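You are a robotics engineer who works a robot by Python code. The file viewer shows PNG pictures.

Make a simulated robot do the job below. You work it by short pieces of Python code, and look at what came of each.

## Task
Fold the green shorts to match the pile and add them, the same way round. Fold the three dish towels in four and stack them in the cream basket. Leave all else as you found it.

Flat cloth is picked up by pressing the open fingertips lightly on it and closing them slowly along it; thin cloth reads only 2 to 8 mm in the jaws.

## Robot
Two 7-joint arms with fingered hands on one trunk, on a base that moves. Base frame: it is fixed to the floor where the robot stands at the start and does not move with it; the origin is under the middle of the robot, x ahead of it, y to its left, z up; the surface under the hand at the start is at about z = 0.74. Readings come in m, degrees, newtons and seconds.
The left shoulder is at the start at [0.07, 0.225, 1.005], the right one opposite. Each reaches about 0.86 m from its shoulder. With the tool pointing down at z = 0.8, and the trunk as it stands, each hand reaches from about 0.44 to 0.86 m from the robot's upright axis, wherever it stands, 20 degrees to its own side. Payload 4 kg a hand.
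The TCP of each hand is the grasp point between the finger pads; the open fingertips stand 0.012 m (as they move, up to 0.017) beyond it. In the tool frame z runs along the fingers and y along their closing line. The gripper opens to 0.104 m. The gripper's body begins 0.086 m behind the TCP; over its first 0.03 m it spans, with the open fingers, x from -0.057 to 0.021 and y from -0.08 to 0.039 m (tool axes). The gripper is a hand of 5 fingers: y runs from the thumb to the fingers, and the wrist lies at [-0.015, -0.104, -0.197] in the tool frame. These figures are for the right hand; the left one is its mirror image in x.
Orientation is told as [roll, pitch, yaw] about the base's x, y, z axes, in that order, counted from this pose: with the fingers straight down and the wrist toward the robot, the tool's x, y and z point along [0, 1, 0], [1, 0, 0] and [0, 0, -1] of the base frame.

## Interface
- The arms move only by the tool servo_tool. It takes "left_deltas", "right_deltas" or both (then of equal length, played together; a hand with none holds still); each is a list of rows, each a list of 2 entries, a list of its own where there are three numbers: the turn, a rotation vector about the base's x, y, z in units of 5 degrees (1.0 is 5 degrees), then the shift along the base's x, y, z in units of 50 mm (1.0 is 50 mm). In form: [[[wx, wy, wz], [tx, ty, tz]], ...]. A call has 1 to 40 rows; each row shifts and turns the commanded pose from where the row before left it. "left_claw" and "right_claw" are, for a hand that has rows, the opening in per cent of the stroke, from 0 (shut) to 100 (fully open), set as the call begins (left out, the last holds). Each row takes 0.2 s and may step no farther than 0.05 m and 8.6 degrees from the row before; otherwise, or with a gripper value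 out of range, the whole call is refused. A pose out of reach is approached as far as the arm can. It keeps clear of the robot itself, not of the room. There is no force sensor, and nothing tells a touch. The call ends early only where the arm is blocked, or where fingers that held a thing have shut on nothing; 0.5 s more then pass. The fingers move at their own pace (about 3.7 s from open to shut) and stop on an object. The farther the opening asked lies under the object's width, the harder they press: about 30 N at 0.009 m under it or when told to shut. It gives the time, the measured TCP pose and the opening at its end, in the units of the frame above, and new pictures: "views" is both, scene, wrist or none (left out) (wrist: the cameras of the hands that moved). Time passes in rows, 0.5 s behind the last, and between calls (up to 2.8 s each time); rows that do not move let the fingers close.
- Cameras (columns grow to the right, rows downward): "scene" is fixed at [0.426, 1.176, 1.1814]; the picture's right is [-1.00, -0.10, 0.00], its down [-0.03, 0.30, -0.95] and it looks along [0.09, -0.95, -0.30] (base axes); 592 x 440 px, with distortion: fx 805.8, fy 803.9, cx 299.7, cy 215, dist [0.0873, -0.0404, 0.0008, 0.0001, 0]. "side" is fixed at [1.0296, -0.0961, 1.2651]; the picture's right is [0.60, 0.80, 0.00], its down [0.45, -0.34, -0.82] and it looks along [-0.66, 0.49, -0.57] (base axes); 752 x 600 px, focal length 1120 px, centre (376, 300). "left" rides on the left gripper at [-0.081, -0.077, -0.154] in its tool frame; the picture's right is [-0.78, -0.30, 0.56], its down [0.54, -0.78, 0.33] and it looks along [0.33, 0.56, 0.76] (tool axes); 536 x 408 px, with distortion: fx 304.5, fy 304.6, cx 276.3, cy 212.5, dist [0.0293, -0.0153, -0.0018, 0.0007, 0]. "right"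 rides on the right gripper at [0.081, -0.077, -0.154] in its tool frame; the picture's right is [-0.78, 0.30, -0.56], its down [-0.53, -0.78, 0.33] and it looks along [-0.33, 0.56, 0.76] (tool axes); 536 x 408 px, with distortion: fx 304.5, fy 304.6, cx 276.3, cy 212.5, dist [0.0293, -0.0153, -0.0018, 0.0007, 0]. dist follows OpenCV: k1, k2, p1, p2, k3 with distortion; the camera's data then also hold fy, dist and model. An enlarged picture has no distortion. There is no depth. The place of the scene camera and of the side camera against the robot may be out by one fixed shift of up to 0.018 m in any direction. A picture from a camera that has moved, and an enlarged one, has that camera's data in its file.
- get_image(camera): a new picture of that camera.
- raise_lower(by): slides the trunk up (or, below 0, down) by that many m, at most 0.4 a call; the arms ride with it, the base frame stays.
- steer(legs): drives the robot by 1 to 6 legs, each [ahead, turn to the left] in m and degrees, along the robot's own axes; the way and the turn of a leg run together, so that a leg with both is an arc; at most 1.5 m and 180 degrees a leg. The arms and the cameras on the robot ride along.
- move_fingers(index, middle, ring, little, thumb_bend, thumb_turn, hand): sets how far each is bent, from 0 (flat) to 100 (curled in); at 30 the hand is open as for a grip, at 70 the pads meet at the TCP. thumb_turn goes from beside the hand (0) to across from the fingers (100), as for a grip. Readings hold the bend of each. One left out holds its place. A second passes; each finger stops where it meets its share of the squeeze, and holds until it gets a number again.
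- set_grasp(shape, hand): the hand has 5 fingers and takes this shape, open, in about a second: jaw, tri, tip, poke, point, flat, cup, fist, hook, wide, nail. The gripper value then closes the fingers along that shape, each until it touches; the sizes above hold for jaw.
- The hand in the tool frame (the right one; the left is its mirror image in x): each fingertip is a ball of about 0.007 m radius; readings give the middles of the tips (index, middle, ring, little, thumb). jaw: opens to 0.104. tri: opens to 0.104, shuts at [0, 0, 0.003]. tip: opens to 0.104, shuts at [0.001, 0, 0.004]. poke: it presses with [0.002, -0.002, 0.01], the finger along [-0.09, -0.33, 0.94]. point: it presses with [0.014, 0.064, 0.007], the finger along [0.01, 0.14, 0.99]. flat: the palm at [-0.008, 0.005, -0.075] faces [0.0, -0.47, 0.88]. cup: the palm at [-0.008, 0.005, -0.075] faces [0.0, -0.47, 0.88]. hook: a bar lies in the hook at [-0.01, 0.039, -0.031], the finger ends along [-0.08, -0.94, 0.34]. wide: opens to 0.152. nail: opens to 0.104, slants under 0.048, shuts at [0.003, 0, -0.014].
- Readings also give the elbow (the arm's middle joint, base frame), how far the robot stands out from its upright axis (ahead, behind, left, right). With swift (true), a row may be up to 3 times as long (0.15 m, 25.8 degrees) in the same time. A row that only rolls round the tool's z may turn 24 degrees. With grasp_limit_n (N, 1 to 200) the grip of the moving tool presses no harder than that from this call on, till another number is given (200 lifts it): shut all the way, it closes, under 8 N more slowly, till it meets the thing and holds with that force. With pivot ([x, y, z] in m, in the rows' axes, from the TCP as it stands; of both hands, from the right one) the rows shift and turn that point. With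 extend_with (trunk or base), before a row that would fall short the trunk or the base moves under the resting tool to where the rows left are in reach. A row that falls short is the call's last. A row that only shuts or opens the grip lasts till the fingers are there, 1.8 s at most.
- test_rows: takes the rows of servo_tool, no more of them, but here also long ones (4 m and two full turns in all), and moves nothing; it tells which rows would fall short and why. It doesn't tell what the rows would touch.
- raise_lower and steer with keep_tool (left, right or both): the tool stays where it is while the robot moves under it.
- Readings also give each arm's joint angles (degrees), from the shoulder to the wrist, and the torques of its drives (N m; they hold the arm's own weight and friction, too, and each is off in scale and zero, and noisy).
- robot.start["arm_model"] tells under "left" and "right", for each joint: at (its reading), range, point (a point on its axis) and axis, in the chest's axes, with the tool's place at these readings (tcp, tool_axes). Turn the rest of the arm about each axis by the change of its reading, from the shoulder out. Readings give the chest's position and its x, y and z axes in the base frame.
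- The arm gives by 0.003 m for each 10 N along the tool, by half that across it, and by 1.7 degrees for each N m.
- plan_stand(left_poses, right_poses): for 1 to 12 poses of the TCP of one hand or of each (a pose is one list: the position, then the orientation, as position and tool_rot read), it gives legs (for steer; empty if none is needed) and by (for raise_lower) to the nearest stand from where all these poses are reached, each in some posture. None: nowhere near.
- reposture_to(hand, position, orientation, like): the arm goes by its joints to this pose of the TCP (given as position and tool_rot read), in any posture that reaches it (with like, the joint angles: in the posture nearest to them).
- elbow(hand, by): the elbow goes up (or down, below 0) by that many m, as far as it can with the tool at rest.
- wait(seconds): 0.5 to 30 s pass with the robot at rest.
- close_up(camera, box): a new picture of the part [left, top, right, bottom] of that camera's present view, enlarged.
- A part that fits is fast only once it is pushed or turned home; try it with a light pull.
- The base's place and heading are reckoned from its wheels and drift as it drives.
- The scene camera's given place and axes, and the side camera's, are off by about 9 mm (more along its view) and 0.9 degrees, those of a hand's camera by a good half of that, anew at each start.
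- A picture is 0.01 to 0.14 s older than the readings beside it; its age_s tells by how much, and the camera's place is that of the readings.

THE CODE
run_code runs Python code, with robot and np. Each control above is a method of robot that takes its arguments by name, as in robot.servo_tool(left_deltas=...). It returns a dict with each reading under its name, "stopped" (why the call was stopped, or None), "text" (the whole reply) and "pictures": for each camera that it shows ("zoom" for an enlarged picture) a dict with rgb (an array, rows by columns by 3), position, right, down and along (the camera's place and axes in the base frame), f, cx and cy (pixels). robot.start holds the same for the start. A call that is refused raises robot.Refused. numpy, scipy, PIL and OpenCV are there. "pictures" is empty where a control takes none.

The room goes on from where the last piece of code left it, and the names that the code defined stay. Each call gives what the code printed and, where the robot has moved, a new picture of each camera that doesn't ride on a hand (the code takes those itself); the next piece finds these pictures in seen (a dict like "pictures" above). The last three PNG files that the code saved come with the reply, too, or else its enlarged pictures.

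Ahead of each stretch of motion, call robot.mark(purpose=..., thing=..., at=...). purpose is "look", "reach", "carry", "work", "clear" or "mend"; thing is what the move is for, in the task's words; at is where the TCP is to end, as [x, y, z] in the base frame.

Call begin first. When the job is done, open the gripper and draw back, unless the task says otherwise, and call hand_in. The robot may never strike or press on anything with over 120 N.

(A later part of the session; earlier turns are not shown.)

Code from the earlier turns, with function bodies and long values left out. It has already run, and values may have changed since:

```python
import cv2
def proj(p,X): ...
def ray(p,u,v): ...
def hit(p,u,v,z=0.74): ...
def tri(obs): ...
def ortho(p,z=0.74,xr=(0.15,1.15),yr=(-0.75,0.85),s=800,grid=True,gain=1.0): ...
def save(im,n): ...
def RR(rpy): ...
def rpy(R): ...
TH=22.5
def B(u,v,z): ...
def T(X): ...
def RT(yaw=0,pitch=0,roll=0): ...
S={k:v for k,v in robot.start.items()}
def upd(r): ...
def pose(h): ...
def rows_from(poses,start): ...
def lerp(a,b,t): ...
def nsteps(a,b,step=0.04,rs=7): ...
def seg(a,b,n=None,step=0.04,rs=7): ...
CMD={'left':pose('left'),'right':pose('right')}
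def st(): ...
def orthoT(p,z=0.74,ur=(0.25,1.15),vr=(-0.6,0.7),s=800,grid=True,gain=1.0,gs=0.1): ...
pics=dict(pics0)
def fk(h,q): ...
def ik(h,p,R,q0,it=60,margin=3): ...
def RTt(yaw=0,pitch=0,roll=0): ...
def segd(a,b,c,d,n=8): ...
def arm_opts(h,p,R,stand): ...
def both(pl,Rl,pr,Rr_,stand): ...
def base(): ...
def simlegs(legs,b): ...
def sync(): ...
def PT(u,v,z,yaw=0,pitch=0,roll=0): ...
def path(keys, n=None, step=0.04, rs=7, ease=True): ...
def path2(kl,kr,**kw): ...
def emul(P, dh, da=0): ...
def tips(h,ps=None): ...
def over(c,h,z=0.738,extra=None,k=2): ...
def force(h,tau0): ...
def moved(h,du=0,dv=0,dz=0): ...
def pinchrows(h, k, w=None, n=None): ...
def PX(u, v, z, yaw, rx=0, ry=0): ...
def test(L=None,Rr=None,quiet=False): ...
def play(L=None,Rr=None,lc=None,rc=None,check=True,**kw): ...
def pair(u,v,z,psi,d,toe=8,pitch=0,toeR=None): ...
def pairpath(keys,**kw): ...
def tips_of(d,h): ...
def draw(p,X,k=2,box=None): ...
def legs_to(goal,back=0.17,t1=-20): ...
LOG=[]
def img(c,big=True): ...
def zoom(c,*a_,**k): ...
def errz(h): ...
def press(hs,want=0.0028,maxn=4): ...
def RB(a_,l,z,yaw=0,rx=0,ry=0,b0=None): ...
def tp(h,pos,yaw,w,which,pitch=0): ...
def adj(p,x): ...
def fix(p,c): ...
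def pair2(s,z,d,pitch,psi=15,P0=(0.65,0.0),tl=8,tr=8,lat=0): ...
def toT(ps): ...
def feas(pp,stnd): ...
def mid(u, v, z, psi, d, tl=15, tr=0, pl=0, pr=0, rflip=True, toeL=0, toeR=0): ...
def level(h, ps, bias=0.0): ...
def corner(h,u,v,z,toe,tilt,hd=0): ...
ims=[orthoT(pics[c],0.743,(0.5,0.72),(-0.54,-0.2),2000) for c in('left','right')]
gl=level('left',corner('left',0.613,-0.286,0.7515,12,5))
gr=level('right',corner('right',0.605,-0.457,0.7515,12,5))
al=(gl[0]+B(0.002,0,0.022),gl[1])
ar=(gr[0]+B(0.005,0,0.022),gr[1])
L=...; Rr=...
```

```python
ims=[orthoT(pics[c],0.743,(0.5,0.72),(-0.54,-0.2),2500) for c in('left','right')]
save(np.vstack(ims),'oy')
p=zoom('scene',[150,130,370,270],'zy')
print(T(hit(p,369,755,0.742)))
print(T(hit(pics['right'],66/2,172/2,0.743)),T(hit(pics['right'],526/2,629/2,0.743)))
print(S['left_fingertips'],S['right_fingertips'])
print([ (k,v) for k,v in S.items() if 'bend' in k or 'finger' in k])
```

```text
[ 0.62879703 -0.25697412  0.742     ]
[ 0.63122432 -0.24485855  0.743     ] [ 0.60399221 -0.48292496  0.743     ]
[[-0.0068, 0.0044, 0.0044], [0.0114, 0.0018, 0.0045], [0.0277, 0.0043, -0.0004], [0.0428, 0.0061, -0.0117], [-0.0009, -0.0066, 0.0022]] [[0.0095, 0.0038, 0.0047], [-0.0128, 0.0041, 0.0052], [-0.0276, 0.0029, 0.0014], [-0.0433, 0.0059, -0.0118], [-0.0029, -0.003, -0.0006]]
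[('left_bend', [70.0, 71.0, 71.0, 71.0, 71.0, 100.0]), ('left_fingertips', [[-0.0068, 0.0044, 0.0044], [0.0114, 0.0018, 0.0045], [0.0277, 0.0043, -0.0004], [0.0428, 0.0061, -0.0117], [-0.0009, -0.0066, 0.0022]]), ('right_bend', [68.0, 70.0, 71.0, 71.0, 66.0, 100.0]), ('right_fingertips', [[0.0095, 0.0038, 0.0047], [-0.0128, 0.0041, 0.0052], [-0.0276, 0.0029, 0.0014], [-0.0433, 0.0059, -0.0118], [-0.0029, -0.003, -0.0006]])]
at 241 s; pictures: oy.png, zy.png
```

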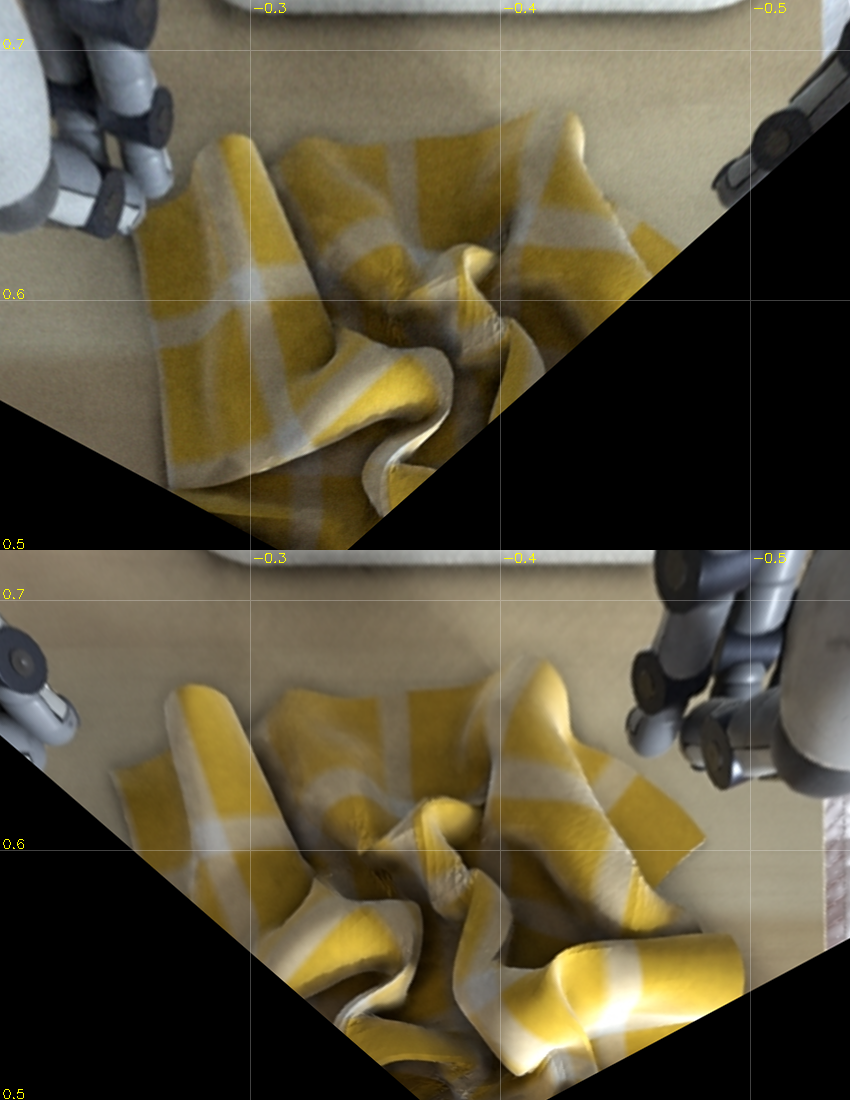

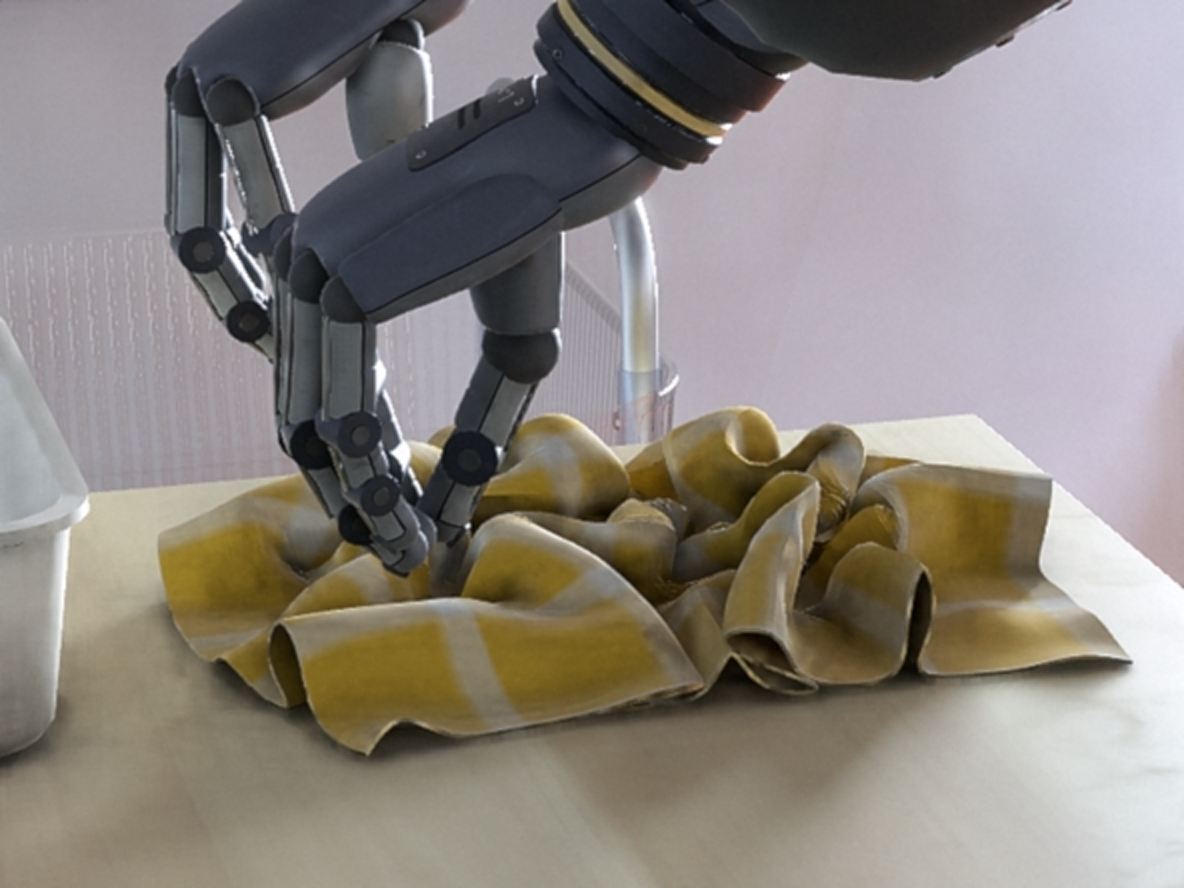

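```python
for i,(c,raw,s) in enumerate(LOG):
    print(i,c,s['time_s'],'L',T(s['left_position']).round(3) if 'left_position' in s else '',s['left_gripper_width'],s['left_bend'][:5],'R',T(s['right_position']).round(3) if 'right_position' in s else '',s['right_gripper_width'],s['right_bend'][:5])
print(list(S.keys()))
```

```text
.3 L [0.635 0.267 0.763] 0.0 [72.0, 70.0, 72.0, 72.0, 70.0] R [ 0.435 -0.183  0.763] 0.0 [70.0, 72.0, 72.0, 72.0, 70.0]
27 side 149.3 L [0.635 0.267 0.763] 0.0 [72.0, 70.0, 72.0, 72.0, 70.0] R [ 0.435 -0.183  0.763] 0.0 [70.0, 72.0, 72.0, 72.0, 70.0]
28 right 154.3 L [0.635 0.268 0.762] 0.0 [72.0, 70.0, 72.0, 72.0, 70.0] R [0.787 0.063 0.786] 0.0329 [57.0, 57.0, 57.0, 57.0, 57.0]
29 right 161.2 L [0.67  0.249 0.861] 0.0 [72.0, 70.0, 72.0, 72.0, 70.0] R [0.78  0.03  0.862] 0.0 [70.0, 71.0, 72.0, 72.0, 70.0]
30 left 161.2 L [0.67  0.249 0.861] 0.0 [72.0, 70.0, 72.0, 72.0, 70.0] R [0.78  0.03  0.862] 0.0 [70.0, 71.0, 72.0, 72.0, 70.0]
31 right 165.8 L [0.877 0.196 1.236] 0.0 [72.0, 68.0, 72.0, 72.0, 70.0] R [ 0.945 -0.06   1.236] 0.0 [70.0, 71.0, 72.0, 72.0, 70.0]
32 left 165.8 L [0.877 0.196 1.236] 0.0 [72.0, 68.0, 72.0, 72.0, 70.0] R [ 0.945 -0.06   1.236] 0.0 [70.0, 71.0, 72.0, 72.0, 70.0]
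33 scene 165.8 L [0.877 0.196 1.236] 0.0 [72.0, 68.0, 72.0, 72.0, 70.0] R [ 0.945 -0.06   1.236] 0.0 [70.0, 71.0, 72.0, 72.0, 70.0]
34 right 174.1 L [0.48  0.091 0.93 ] 0.0 [72.0, 68.0, 72.0, 72.0, 70.0] R [ 0.548 -0.165  0.931] 0.0 [70.0, 71.0, 72.0, 72.0, 70.0]
35 left 174.1 L [0.48  0.091 0.93 ] 0.0 [72.0, 68.0, 72.0, 72.0, 70.0] R [ 0.548 -0.165  0.931] 0.0 [70.0, 71.0, 72.0, 72.0, 70.0]
36 side 174.1 L [0.48  0.091 0.93 ] 0.0 [72.0, 68.0, 72.0, 72.0, 70.0] R [ 0.548 -0.165  0.931] 0.0 [70.0, 71.0, 72.0, 72.0, 70.0]
37 scene 174.1 L [0.48  0.091 0.93 ] 0.0 [72.0, 68.0, 72.0, 72.0, 70.0] R [ 0.548 -0.165  0.931] 0.0 [70.0, 71.0, 72.0, 72.0, 70.0]
38 right 178.9 L [0.774 0.147 0.776] 0.0 [72.0, 68.0, 72.0, 72.0, 70.0] R [ 0.834 -0.11   0.776] 0.0 [70.0, 71.0, 72.0, 72.0, 70.0]
39 left 178.9 L [0.774 0.147 0.776] 0.0 [72.0, 68.0, 72.0, 72.0, 70.0] R [ 0.834 -0.11   0.776] 0.0 [70.0, 71.0, 72.0, 72.0, 70.0]
40 side 178.9 L [0.774 0.147 0.776] 0.0 [72.0, 68.0, 72.0, 72.0, 70.0] R [ 0.834 -0.11   0.776] 0.0 [70.0, 71.0, 72.0, 72.0, 70.0]
41 scene 178.9 L [0.774 0.147 0.776] 0.0 [72.0, 68.0, 72.0, 72.0, 70.0] R [ 0.834 -0.11   0.776] 0.0 [70.0, 71.0, 72.0, 72.0, 70.0]
42 right 184.3 L [0.76  0.199 0.921] 0.0435 [53.0, 53.0, 54.0, 54.0, 53.0] R [ 0.66  -0.16   0.921] 0.044 [53.0, 53.0, 53.0, 53.0, 52.0]
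43 left 184.3 L [0.76  0.199 0.921] 0.0435 [53.0, 53.0, 54.0, 54.0, 53.0] R [ 0.66  -0.16   0.921] 0.044 [53.0, 53.0, 53.0, 53.0, 52.0]
44 side 184.3 L [0.76  0.199 0.921] 0.0435 [53.0, 53.0, 54.0, 54.0, 53.0] R [ 0.66  -0.16   0.921] 0.044 [53.0, 53.0, 53.0, 53.0, 52.0]
45 scene 184.3 L [0.76  0.199 0.921] 0.0435 [53.0, 53.0, 54.0, 54.0, 53.0] R [ 0.66  -0.16   0.921] 0.044 [53.0, 53.0, 53.0, 53.0, 52.0]
46 right 191.2 L [0.835 0.027 0.791] 0.0375 [56.0, 55.0, 56.0, 56.0, 56.0] R [ 0.649 -0.011  0.79 ] 0.0373 [56.0, 56.0, 55.0, 56.0, 56.0]
47 left 191.2 L [0.835 0.027 0.791] 0.0375 [56.0, 55.0, 56.0, 56.0, 56.0] R [ 0.649 -0.011  0.79 ] 0.0373 [56.0, 56.0, 55.0, 56.0, 56.0]
48 right 197.6 L [0.837 0.024 0.821] 0.0 [69.0, 71.0, 71.0, 71.0, 70.0] R [ 0.65  -0.013  0.82 ] 0.0 [70.0, 71.0, 72.0, 72.0, 70.0]
49 left 197.6 L [0.837 0.024 0.821] 0.0 [69.0, 71.0, 71.0, 71.0, 70.0] R [ 0.65  -0.013  0.82 ] 0.0 [70.0, 71.0, 72.0, 72.0, 70.0]
50 right 200.8 L [0.837 0.024 0.821] 0.0416 [53.0, 53.0, 53.0, 54.0, 54.0] R [ 0.65  -0.013  0.765] 0.0 [70.0, 71.0, 72.0, 72.0, 70.0]
51 left 200.8 L [0.837 0.024 0.821] 0.0416 [53.0, 53.0, 53.0, 54.0, 54.0] R [ 0.65  -0.013  0.765] 0.0 [70.0, 71.0, 72.0, 72.0, 70.0]
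52 side 200.8 L [0.837 0.024 0.821] 0.0416 [53.0, 53.0, 53.0, 54.0, 54.0] R [ 0.65  -0.013  0.765] 0.0 [70.0, 71.0, 72.0, 72.0, 70.0]
53 scene 200.8 L [0.837 0.024 0.821] 0.0416 [53.0, 53.0, 53.0, 54.0, 54.0] R [ 0.65  -0.013  0.765] 0.0 [70.0, 71.0, 72.0, 72.0, 70.0]
54 left 206.4 L [0.828 0.037 0.756] 0.0 [70.0, 70.0, 72.0, 72.0, 67.0] R [ 0.65  -0.013  0.766] 0.0 [70.0, 71.0, 72.0, 72.0, 70.0]
55 side 206.4 L [0.828 0.037 0.756] 0.0 [70.0, 70.0, 72.0, 72.0, 67.0] R [ 0.65  -0.013  0.766] 0.0 [70.0, 71.0, 72.0, 72.0, 70.0]
56 scene 206.4 L [0.828 0.037 0.756] 0.0 [70.0, 70.0, 72.0, 72.0, 67.0] R [ 0.65  -0.013  0.766] 0.0 [70.0, 71.0, 72.0, 72.0, 70.0]
57 left 206.4 L [0.828 0.037 0.756] 0.0 [70.0, 70.0, 72.0, 72.0, 67.0] R [ 0.65  -0.013  0.766] 0.0 [70.0, 71.0, 72.0, 72.0, 70.0]
58 side 208.2 L [0.829 0.038 0.83 ] 0.0 [70.0, 70.0, 72.0, 72.0, 68.0] R [ 0.649 -0.012  0.83 ] 0.0 [70.0, 71.0, 72.0, 72.0, 70.0]
59 scene 208.2 L [0.829 0.038 0.83 ] 0.0 [70.0, 70.0, 72.0, 72.0, 68.0] R [ 0.649 -0.012  0.83 ] 0.0 [70.0, 71.0, 72.0, 72.0, 70.0]
60 left 208.2 L [0.829 0.038 0.83 ] 0.0 [70.0, 70.0, 72.0, 72.0, 68.0] R [ 0.649 -0.012  0.83 ] 0.0 [70.0, 71.0, 72.0, 72.0, 70.0]
61 side 210.2 L [0.829 0.037 0.991] 0.0 [70.0, 70.0, 72.0, 72.0, 68.0] R [ 0.649 -0.012  0.991] 0.0 [70.0, 71.0, 72.0, 72.0, 70.0]
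62 scene 210.2 L [0.829 0.037 0.991] 0.0 [70.0, 70.0, 72.0, 72.0, 68.0] R [ 0.649 -0.012  0.991] 0.0 [70.0, 71.0, 72.0, 72.0, 70.0]
63 side 215.7 L [ 0.934 -0.359  1.021] 0.0 [70.0, 70.0, 72.0, 72.0, 68.0] R [ 0.747 -0.334  1.02 ] 0.0 [70.0, 71.0, 72.0, 72.0, 70.0]
64 left 215.7 L [ 0.934 -0.359  1.021] 0.0 [70.0, 70.0, 72.0, 72.0, 68.0] R [ 0.747 -0.334  1.02 ] 0.0 [70.0, 71.0, 72.0, 72.0, 70.0]
65 right 215.7 L [ 0.934 -0.359  1.021] 0.0 [70.0, 70.0, 72.0, 72.0, 68.0] R [ 0.747 -0.334  1.02 ] 0.0 [70.0, 71.0, 72.0, 72.0, 70.0]
66 left 219.6 L [ 0.959 -0.505  0.928] 0.0 [70.0, 70.0, 72.0, 72.0, 68.0] R [ 0.77  -0.506  0.928] 0.0 [70.0, 71.0, 72.0, 72.0, 70.0]
67 right 219.6 L [ 0.959 -0.505  0.928] 0.0 [70.0, 70.0, 72.0, 72.0, 68.0] R [ 0.77  -0.506  0.928] 0.0 [70.0, 71.0, 72.0, 72.0, 70.0]
68 scene 219.6 L [ 0.959 -0.505  0.928] 0.0 [70.0, 70.0, 72.0, 72.0, 68.0] R [ 0.77  -0.506  0.928] 0.0 [70.0, 71.0, 72.0, 72.0, 70.0]
69 left 223.6 L [ 0.959 -0.333  0.774] 0.0 [70.0, 70.0, 72.0, 72.0, 68.0] R [ 0.77  -0.334  0.775] 0.0 [70.0, 71.0, 72.0, 72.0, 70.0]
70 right 223.6 L [ 0.959 -0.333  0.774] 0.0 [70.0, 70.0, 72.0, 72.0, 68.0] R [ 0.77  -0.334  0.775] 0.0 [70.0, 71.0, 72.0, 72.0, 70.0]
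71 scene 223.6 L [ 0.959 -0.333  0.774] 0.0 [70.0, 70.0, 72.0, 72.0, 68.0] R [ 0.77  -0.334  0.775] 0.0 [70.0, 71.0, 72.0, 72.0, 70.0]
72 left 227.9 L [ 0.959 -0.326  0.859] 0.0278 [60.0, 59.0, 60.0, 59.0, 60.0] R [ 0.77  -0.326  0.86 ] 0.0278 [59.0, 59.0, 59.0, 60.0, 59.0]
73 right 227.9 L [ 0.959 -0.326  0.859] 0.0278 [60.0, 59.0, 60.0, 59.0, 60.0] R [ 0.77  -0.326  0.86 ] 0.0278 [59.0, 59.0, 59.0, 60.0, 59.0]
74 scene 227.9 L [ 0.959 -0.326  0.859] 0.0278 [60.0, 59.0, 60.0, 59.0, 60.0] R [ 0.77  -0.326  0.86 ] 0.0278 [59.0, 59.0, 59.0, 60.0, 59.0]
75 left 233.5 L [ 0.616 -0.283  0.83 ] 0.0332 [57.0, 57.0, 57.0, 57.0, 58.0] R [ 0.61  -0.456  0.83 ] 0.0346 [57.0, 58.0, 57.0, 58.0, 56.0]
76 right 233.5 L [ 0.616 -0.283  0.83 ] 0.0332 [57.0, 57.0, 57.0, 57.0, 58.0] R [ 0.61  -0.456  0.83 ] 0.0346 [57.0, 58.0, 57.0, 58.0, 56.0]
77 left 235.0 L [ 0.612 -0.287  0.754] 0.0338 [57.0, 57.0, 57.0, 57.0, 57.0] R [ 0.605 -0.458  0.754] 0.0348 [57.0, 58.0, 57.0, 58.0, 56.0]
78 right 235.0 L [ 0.612 -0.287  0.754] 0.0338 [57.0, 57.0, 57.0, 57.0, 57.0] R [ 0.605 -0.458  0.754] 0.0348 [57.0, 58.0, 57.0, 58.0, 56.0]
79 left 241.1 L [ 0.61  -0.268  0.811] 0.0 [70.0, 71.0, 71.0, 71.0, 71.0] R [ 0.608 -0.457  0.811] 0.0 [68.0, 70.0, 71.0, 71.0, 66.0]
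80 right 241.1 L [ 0.61  -0.268  0.811] 0.0 [70.0, 71.0, 71.0, 71.0, 71.0] R [ 0.608 -0.457  0.811] 0.0 [68.0, 70.0, 71.0, 71.0, 66.0]
['stopped', 'text', 'time_s', 'left_position', 'left_tool_rot', 'left_gripper_width', 'left_shape', 'left_bend', 'left_fingertips', 'left_joint angles', 'left_joint torques', 'left_elbow', 'right_position', 'right_tool_rot', 'right_gripper_width', 'right_shape', 'right_bend', 'right_fingertips', 'right_joint angles', 'right_joint torques', 'right_elbow', 'trunk travel left (down, up)', 'robot x, y, heading', 'stands out', 'chest position', 'chest axes', 'pictures', 'arm_model', "left joints allow a turn about the tool's z of", "right joints allow a turn about the tool's z of", 'right hand out of reach, approached as far as the arm can']
at 241 s; pictures: none, as the robot has not moved
```

```python
def logover(i,h,z=0.743):
    c,raw,s=LOG[i];p=fix(raw,c);im=cv2.resize(p['rgb'],None,fx=1.3,fy=1.3,interpolation=cv2.INTER_CUBIC);return im
save(np.vstack([np.hstack([logover(28,'right'),logover(29,'right')]),np.hstack([logover(30,'left'),logover(32,'left')])]),'lg')
p=fix(LOG[28][1],'right');s=LOG[28][2]
save(orthoT(p,0.743,(0.70,0.88),(-0.03,0.16),3000),'lo')
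print(T(s['right_position']),np.array(s['right_tool_rot'])-[0,0,TH])
for i in (29,30,32,35):
    s=LOG[i][2];print(i,s['left_fingertips'][:2],s['left_fingertips'][4],s['right_fingertips'][:2],s['right_fingertips'][4])
```

```text
[0.78665419 0.06316892 0.7861    ] [ 0.1  0.1 42.1]
29 [[-0.0051, -0.0045, 0.0024], [0.011, 0.0059, 0.0056]] [0.0043, -0.0049, 0.003] [[0.005, 0.0041, 0.0037], [-0.0121, 0.002, 0.0052]] [-0.0006, -0.009, 0.0036]
30 [[-0.0051, -0.0045, 0.0024], [0.011, 0.0059, 0.0056]] [0.0043, -0.0049, 0.003] [[0.005, 0.0041, 0.0037], [-0.0121, 0.002, 0.0052]] [-0.0006, -0.009, 0.0036]
32 [[-0.0051, -0.0045, 0.0024], [0.0114, 0.0061, 0.0063]] [0.0035, -0.0032, 0.0018] [[0.005, 0.0041, 0.0037], [-0.0121, 0.002, 0.0052]] [-0.0009, -0.009, 0.0029]
35 [[-0.0051, -0.0045, 0.0024], [0.0125, 0.0073, 0.0066]] [0.0049, -0.0019, 0.0014] [[0.005, 0.0041, 0.0037], [-0.0121, 0.002, 0.0052]] [-0.0006, -0.0082, 0.0024]
at 241 s; pictures: lg.png, lo.png
```

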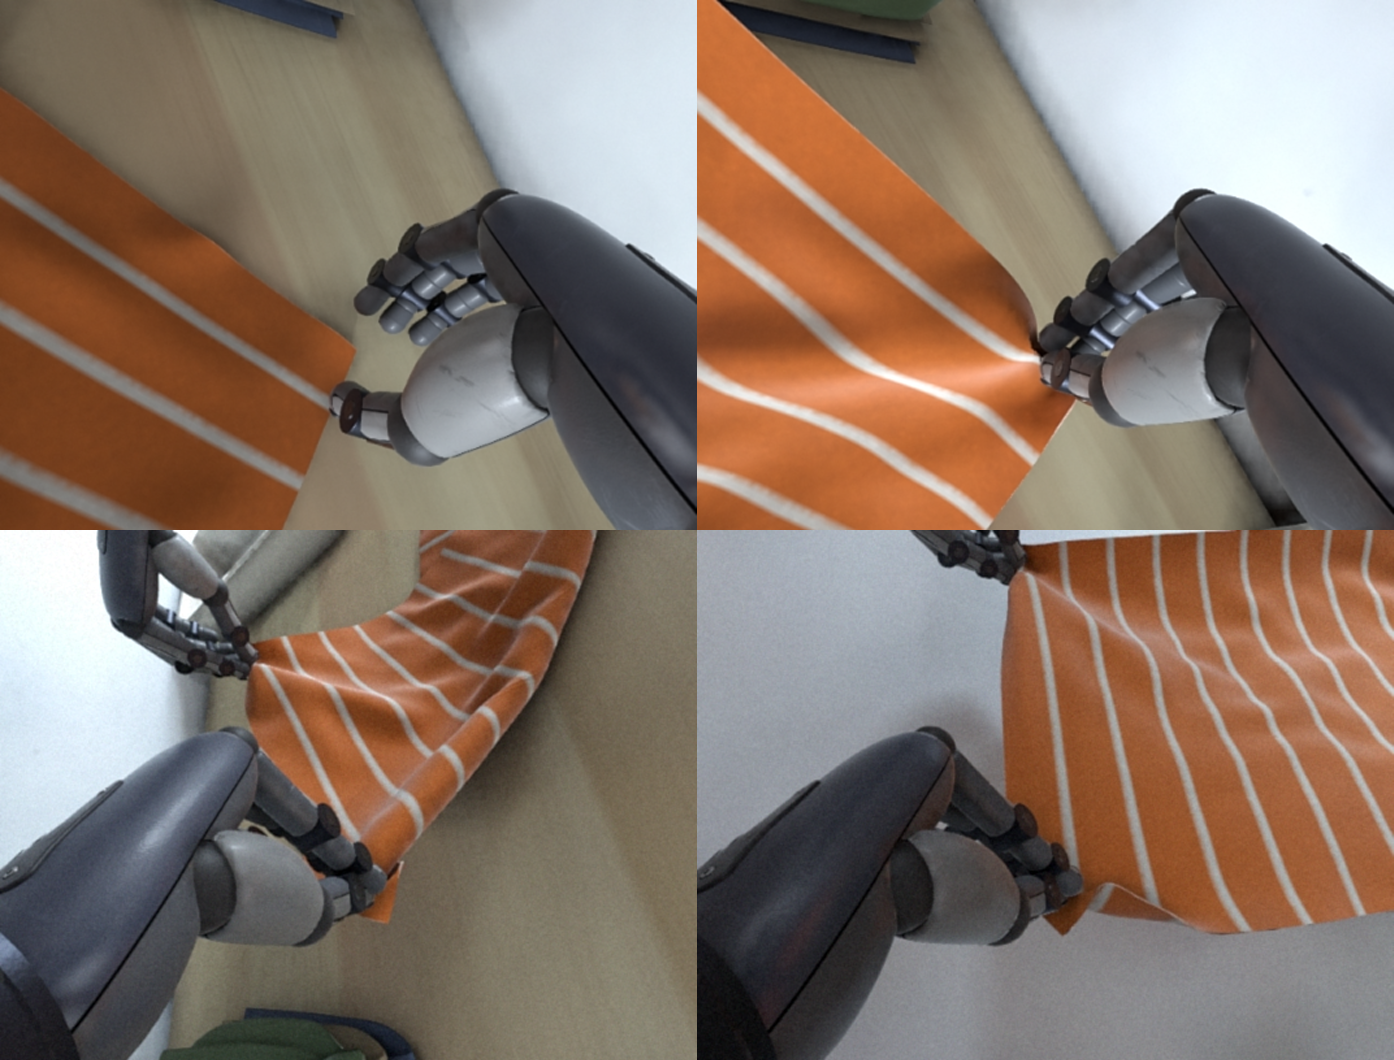

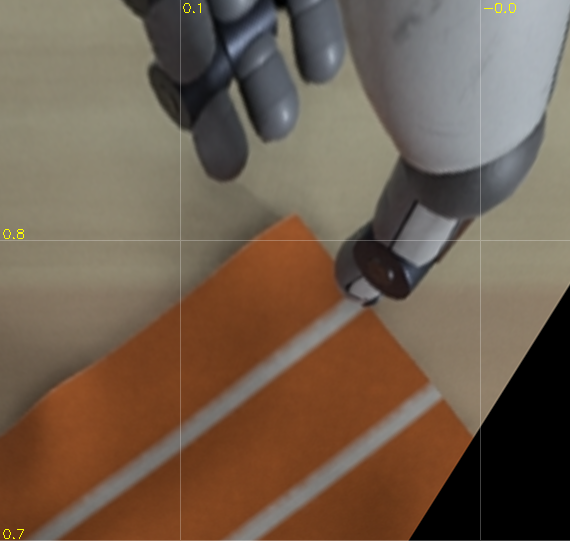

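```python
robot.mark(purpose="mend",thing="yellow dish towel",at=[float(x) for x in B(0.608,-0.456,0.7515)])
hl=corner('left',0.615,-0.266,0.795,9,6);hr=corner('right',0.615,-0.464,0.79,0,6)
L,Rr=path2([CMD['left'],hl],[CMD['right'],hr],step=0.0045,rs=2.4)
print(len(L),[round(float(np.linalg.norm((a[0]+a[1]@[-0.081,-0.077,-0.154])-(b[0]+b[1]@[0.081,-0.077,-0.154]))),3) for a,b in zip(L,Rr)])
play(L,Rr,lc=33,rc=33)
img('left');img('right')
def overT(c,h,goal,z=0.743):
    p=pics[c];t=np.array(S[h+'_fingertips']);ex=[]
    for k in(0,1,4):
        X=goal[0]+goal[1]@t[k];ex.append(np.array([X[0],X[1],z]))
    over(c,h,z=z,extra=ex)
gl=level('left',corner('left',0.612,-0.272,0.7515,9,6));gr=level('right',corner('right',0.608,-0.456,0.7515,0,6))
overT('left','left',gl);overT('right','right',gr)
print(np.linalg.norm((gl[0]+gl[1]@[-0.081,-0.077,-0.154])-(gr[0]+gr[1]@[0.081,-0.077,-0.154])))
```

```text
7 [0.091, 0.089, 0.088, 0.086, 0.084, 0.083, 0.083]
left T [ 0.615  -0.2666  0.794 ] rpy [-6.2 -0.1 -9.2] w 0.0338 err [-0.  -0.6 -1. ] q [57.8, 20.9, -87.6, 89.7, 21.8, -80.8, 103.2] elb [0.57 0.09 1.05]
right T [ 0.615  -0.463   0.7896] rpy [ 6.1 -0.2 -0.1] w 0.0343 err [ 0.   1.  -0.4] q [74.2, 23.4, -106.6, 55.7, 100.2, -26.0, -4.4] elb [ 0.23 -0.48  1.12]
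t 243.0 chest [0.115 0.002 1.215]
0.06993561225436759
at 243 s; pictures: scene, side, right.png, left_o.png, right_o.png
```

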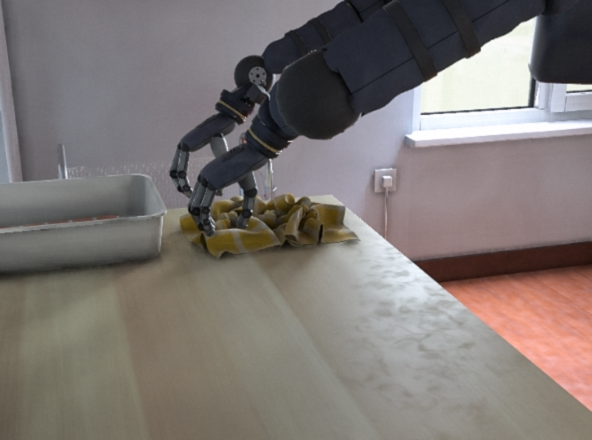

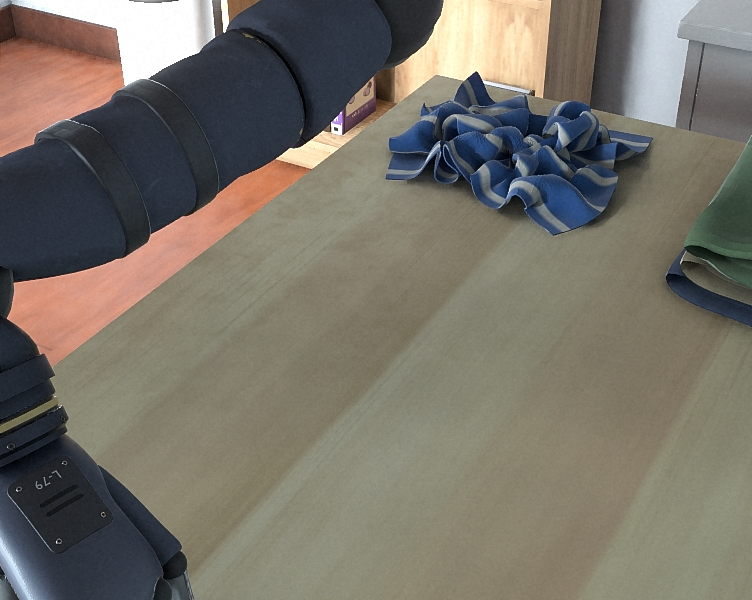

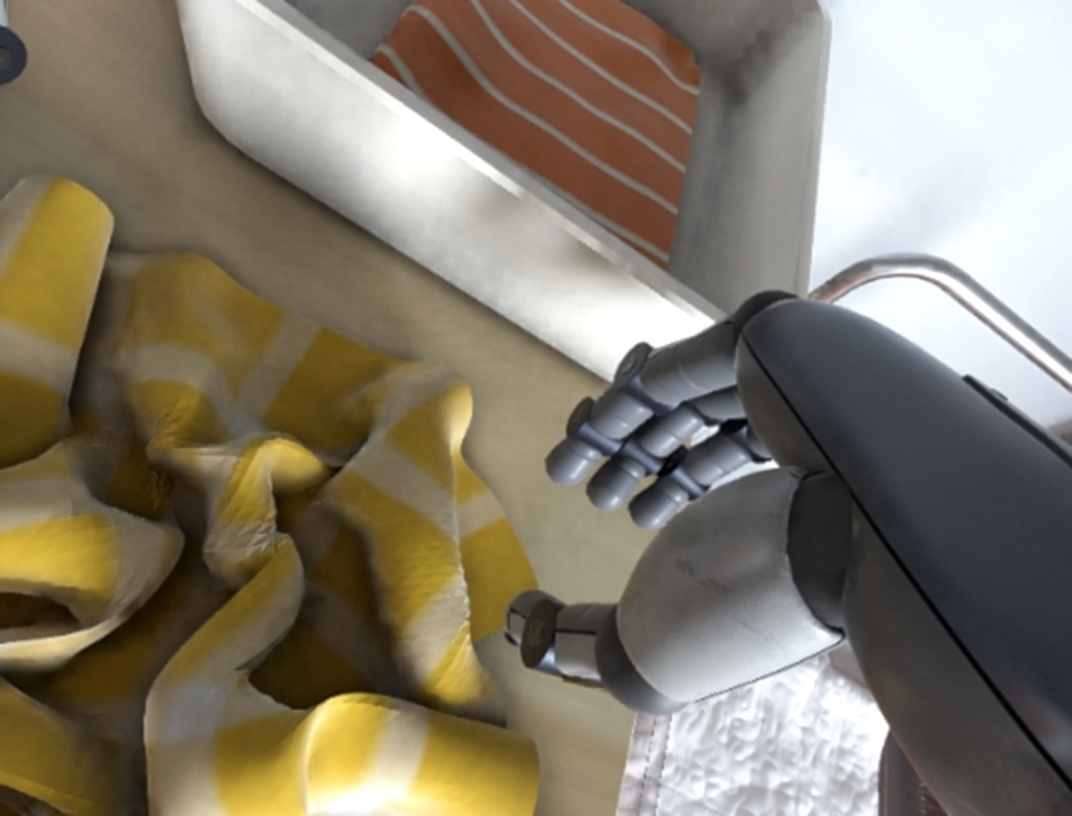

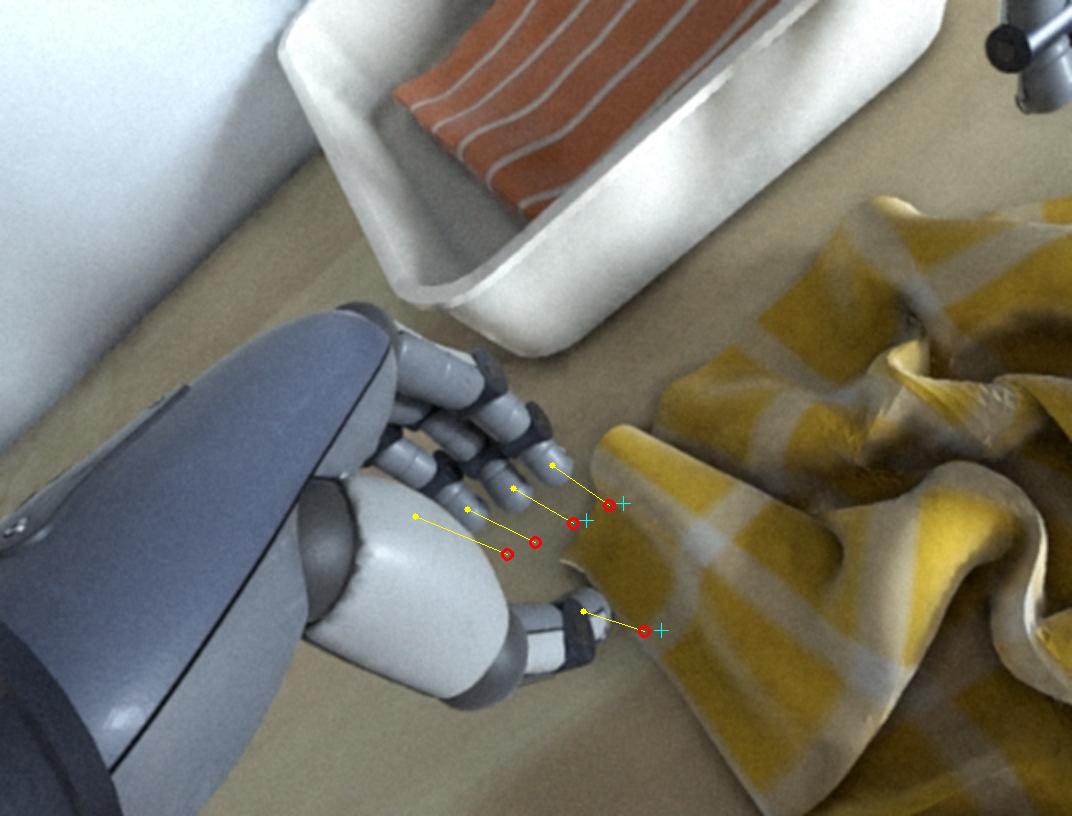

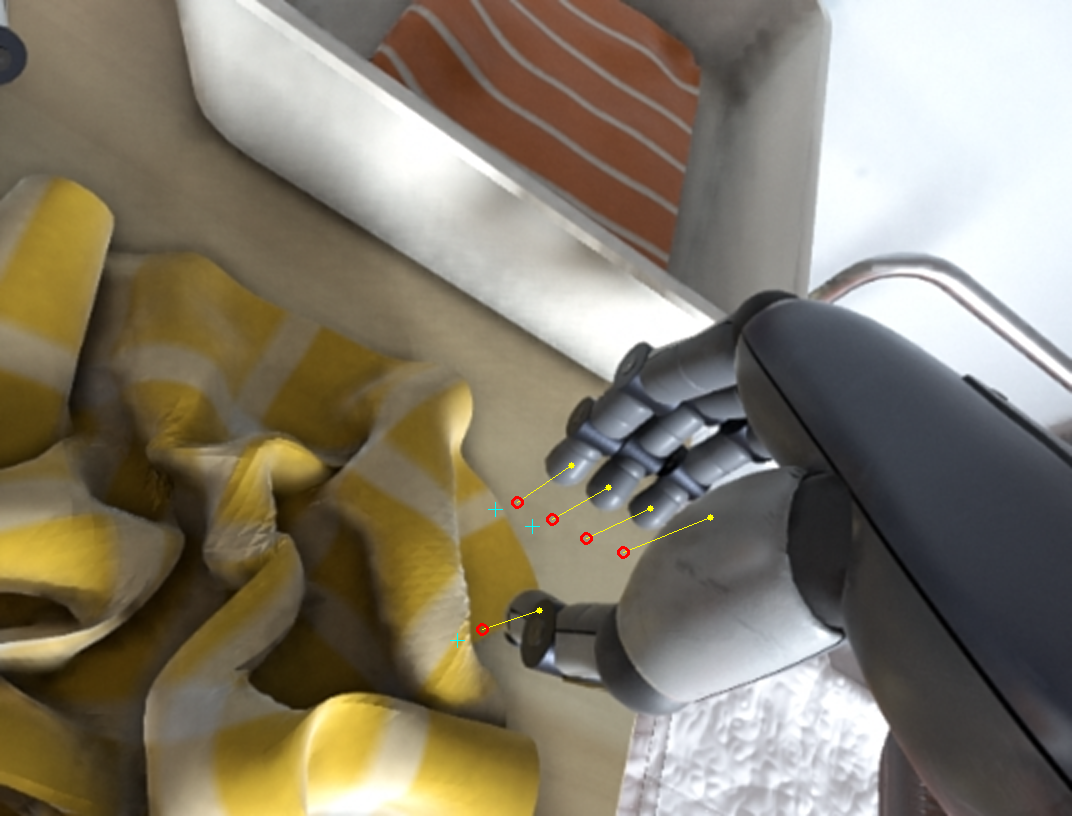

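```python
gl=level('left',corner('left',0.611,-0.273,0.7512,9,6));gr=level('right',corner('right',0.608,-0.454,0.7512,0,6))
al=(gl[0]+B(0.001,0.002,0.016),gl[1]);ar=(gr[0]+B(0.005,-0.007,0.014),gr[1]);ar2=(gr[0]+B(0.0,0.0,0.008),gr[1])
L,Rr=path2([CMD['left'],al,gl],[CMD['right'],ar,ar2,gr],step=0.011)
play(L,Rr);press(['left','right'])
img('left');img('right');zoom('scene',[150,130,370,270],'zy');
```

```text
left T [ 0.6106 -0.2739  0.7551] rpy [-6.3 -3.7 -9.3] w 0.0351 err [-0.4 -0.9  3.9] q [54.7, 17.5, -91.0, 83.6, 14.8, -77.5, 107.2] elb [0.56 0.07 1.03]
right T [ 0.6073 -0.4535  0.7547] rpy [ 6.1 -3.8 -0.2] w 0.0346 err [-0.7  0.5  3.5] q [69.2, 23.7, -105.9, 55.6, 97.8, -18.8, -5.0] elb [ 0.22 -0.48  1.1 ]
t 244.5 chest [0.113 0.003 1.215]
at 244 s; pictures: scene, side, left.png, right.png, zy.png
```

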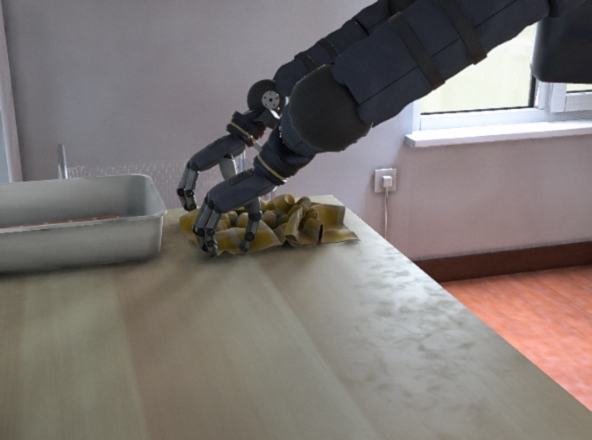

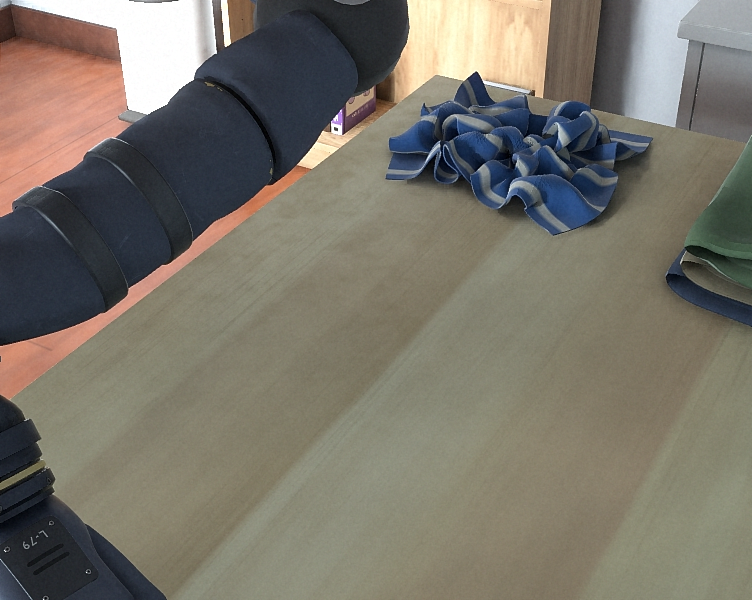

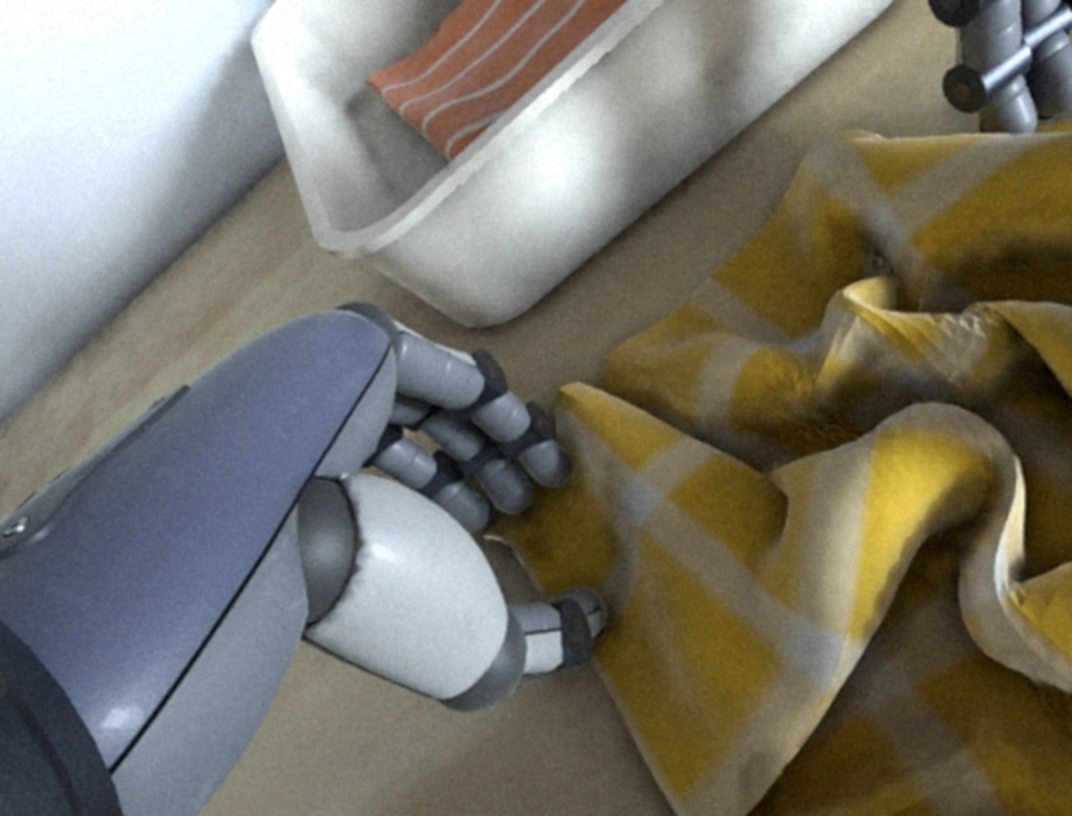

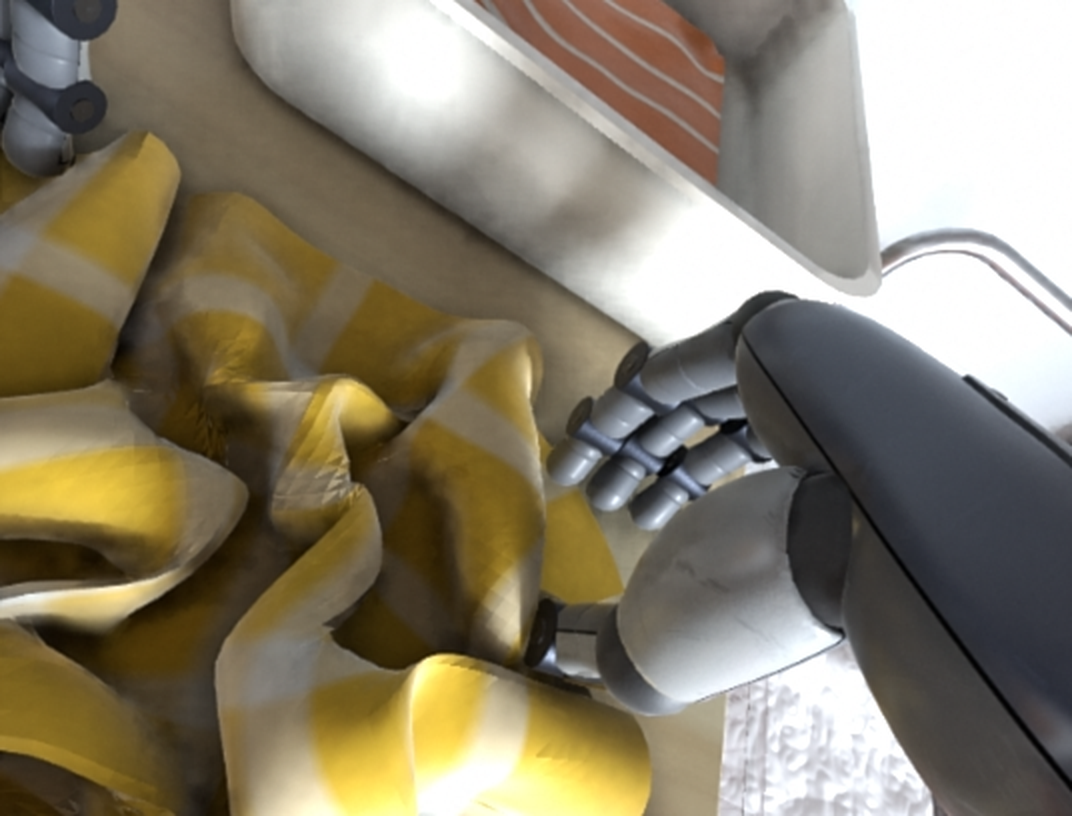

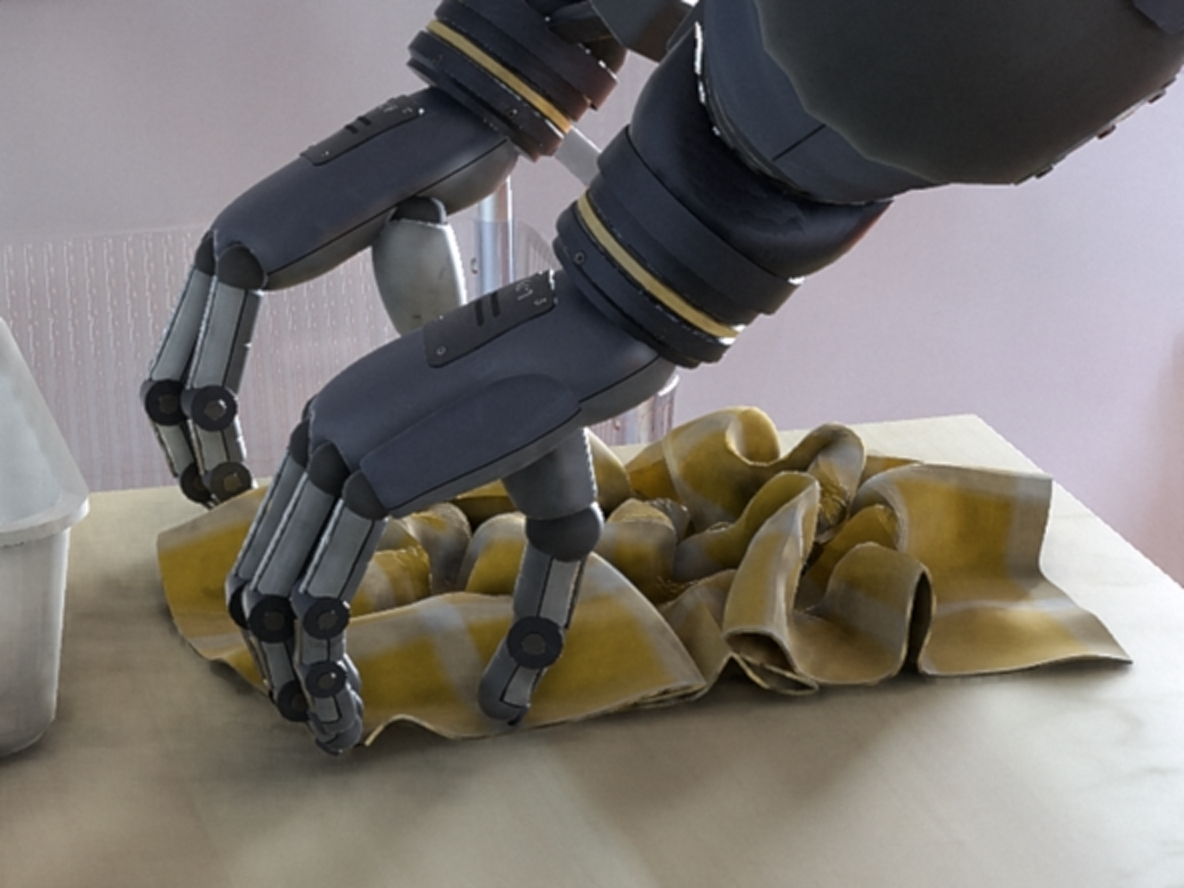

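```python
play([CMD['left']]*8,[CMD['right']]*8,lc=0,rc=0,check=False)
img('left');img('right');zoom('scene',[150,130,370,270],'zy');
for h in('left','right'):print(S[h+'_bend'],S[h+'_fingertips'])
```

```text
left T [ 0.6105 -0.2749  0.7564] rpy [-6.5 -4.1 -9.3] w 0.0 err [-0.5 -1.9  5.2] q [54.7, 17.4, -91.0, 83.7, 14.4, -77.7, 107.4] elb [0.56 0.07 1.03]
right T [ 0.6079 -0.4529  0.7544] rpy [ 6.  -4.  -0.1] w 0.0 err [-0.1  1.1  3.2] q [69.1, 23.6, -105.9, 55.7, 97.7, -18.5, -5.0] elb [ 0.23 -0.48  1.1 ]
t 248.0 chest [0.113 0.003 1.215]
[70.0, 70.0, 72.0, 72.0, 70.0, 100.0] [[-0.0045, 0.0044, 0.0037], [0.0108, 0.0054, 0.0055], [0.0269, 0.0001, 0.0001], [0.043, 0.001, -0.012], [0.001, -0.0088, 0.0041]]
[69.0, 71.0, 72.0, 72.0, 70.0, 100.0] [[0.0055, 0.0032, 0.0044], [-0.0123, 0.0006, 0.0038], [-0.0271, -0.0002, -0.0001], [-0.0431, 0.0027, -0.0127], [0.0004, -0.0033, 0.0032]]
at 248 s; pictures: scene, side, left.png, right.png, zy.png
```

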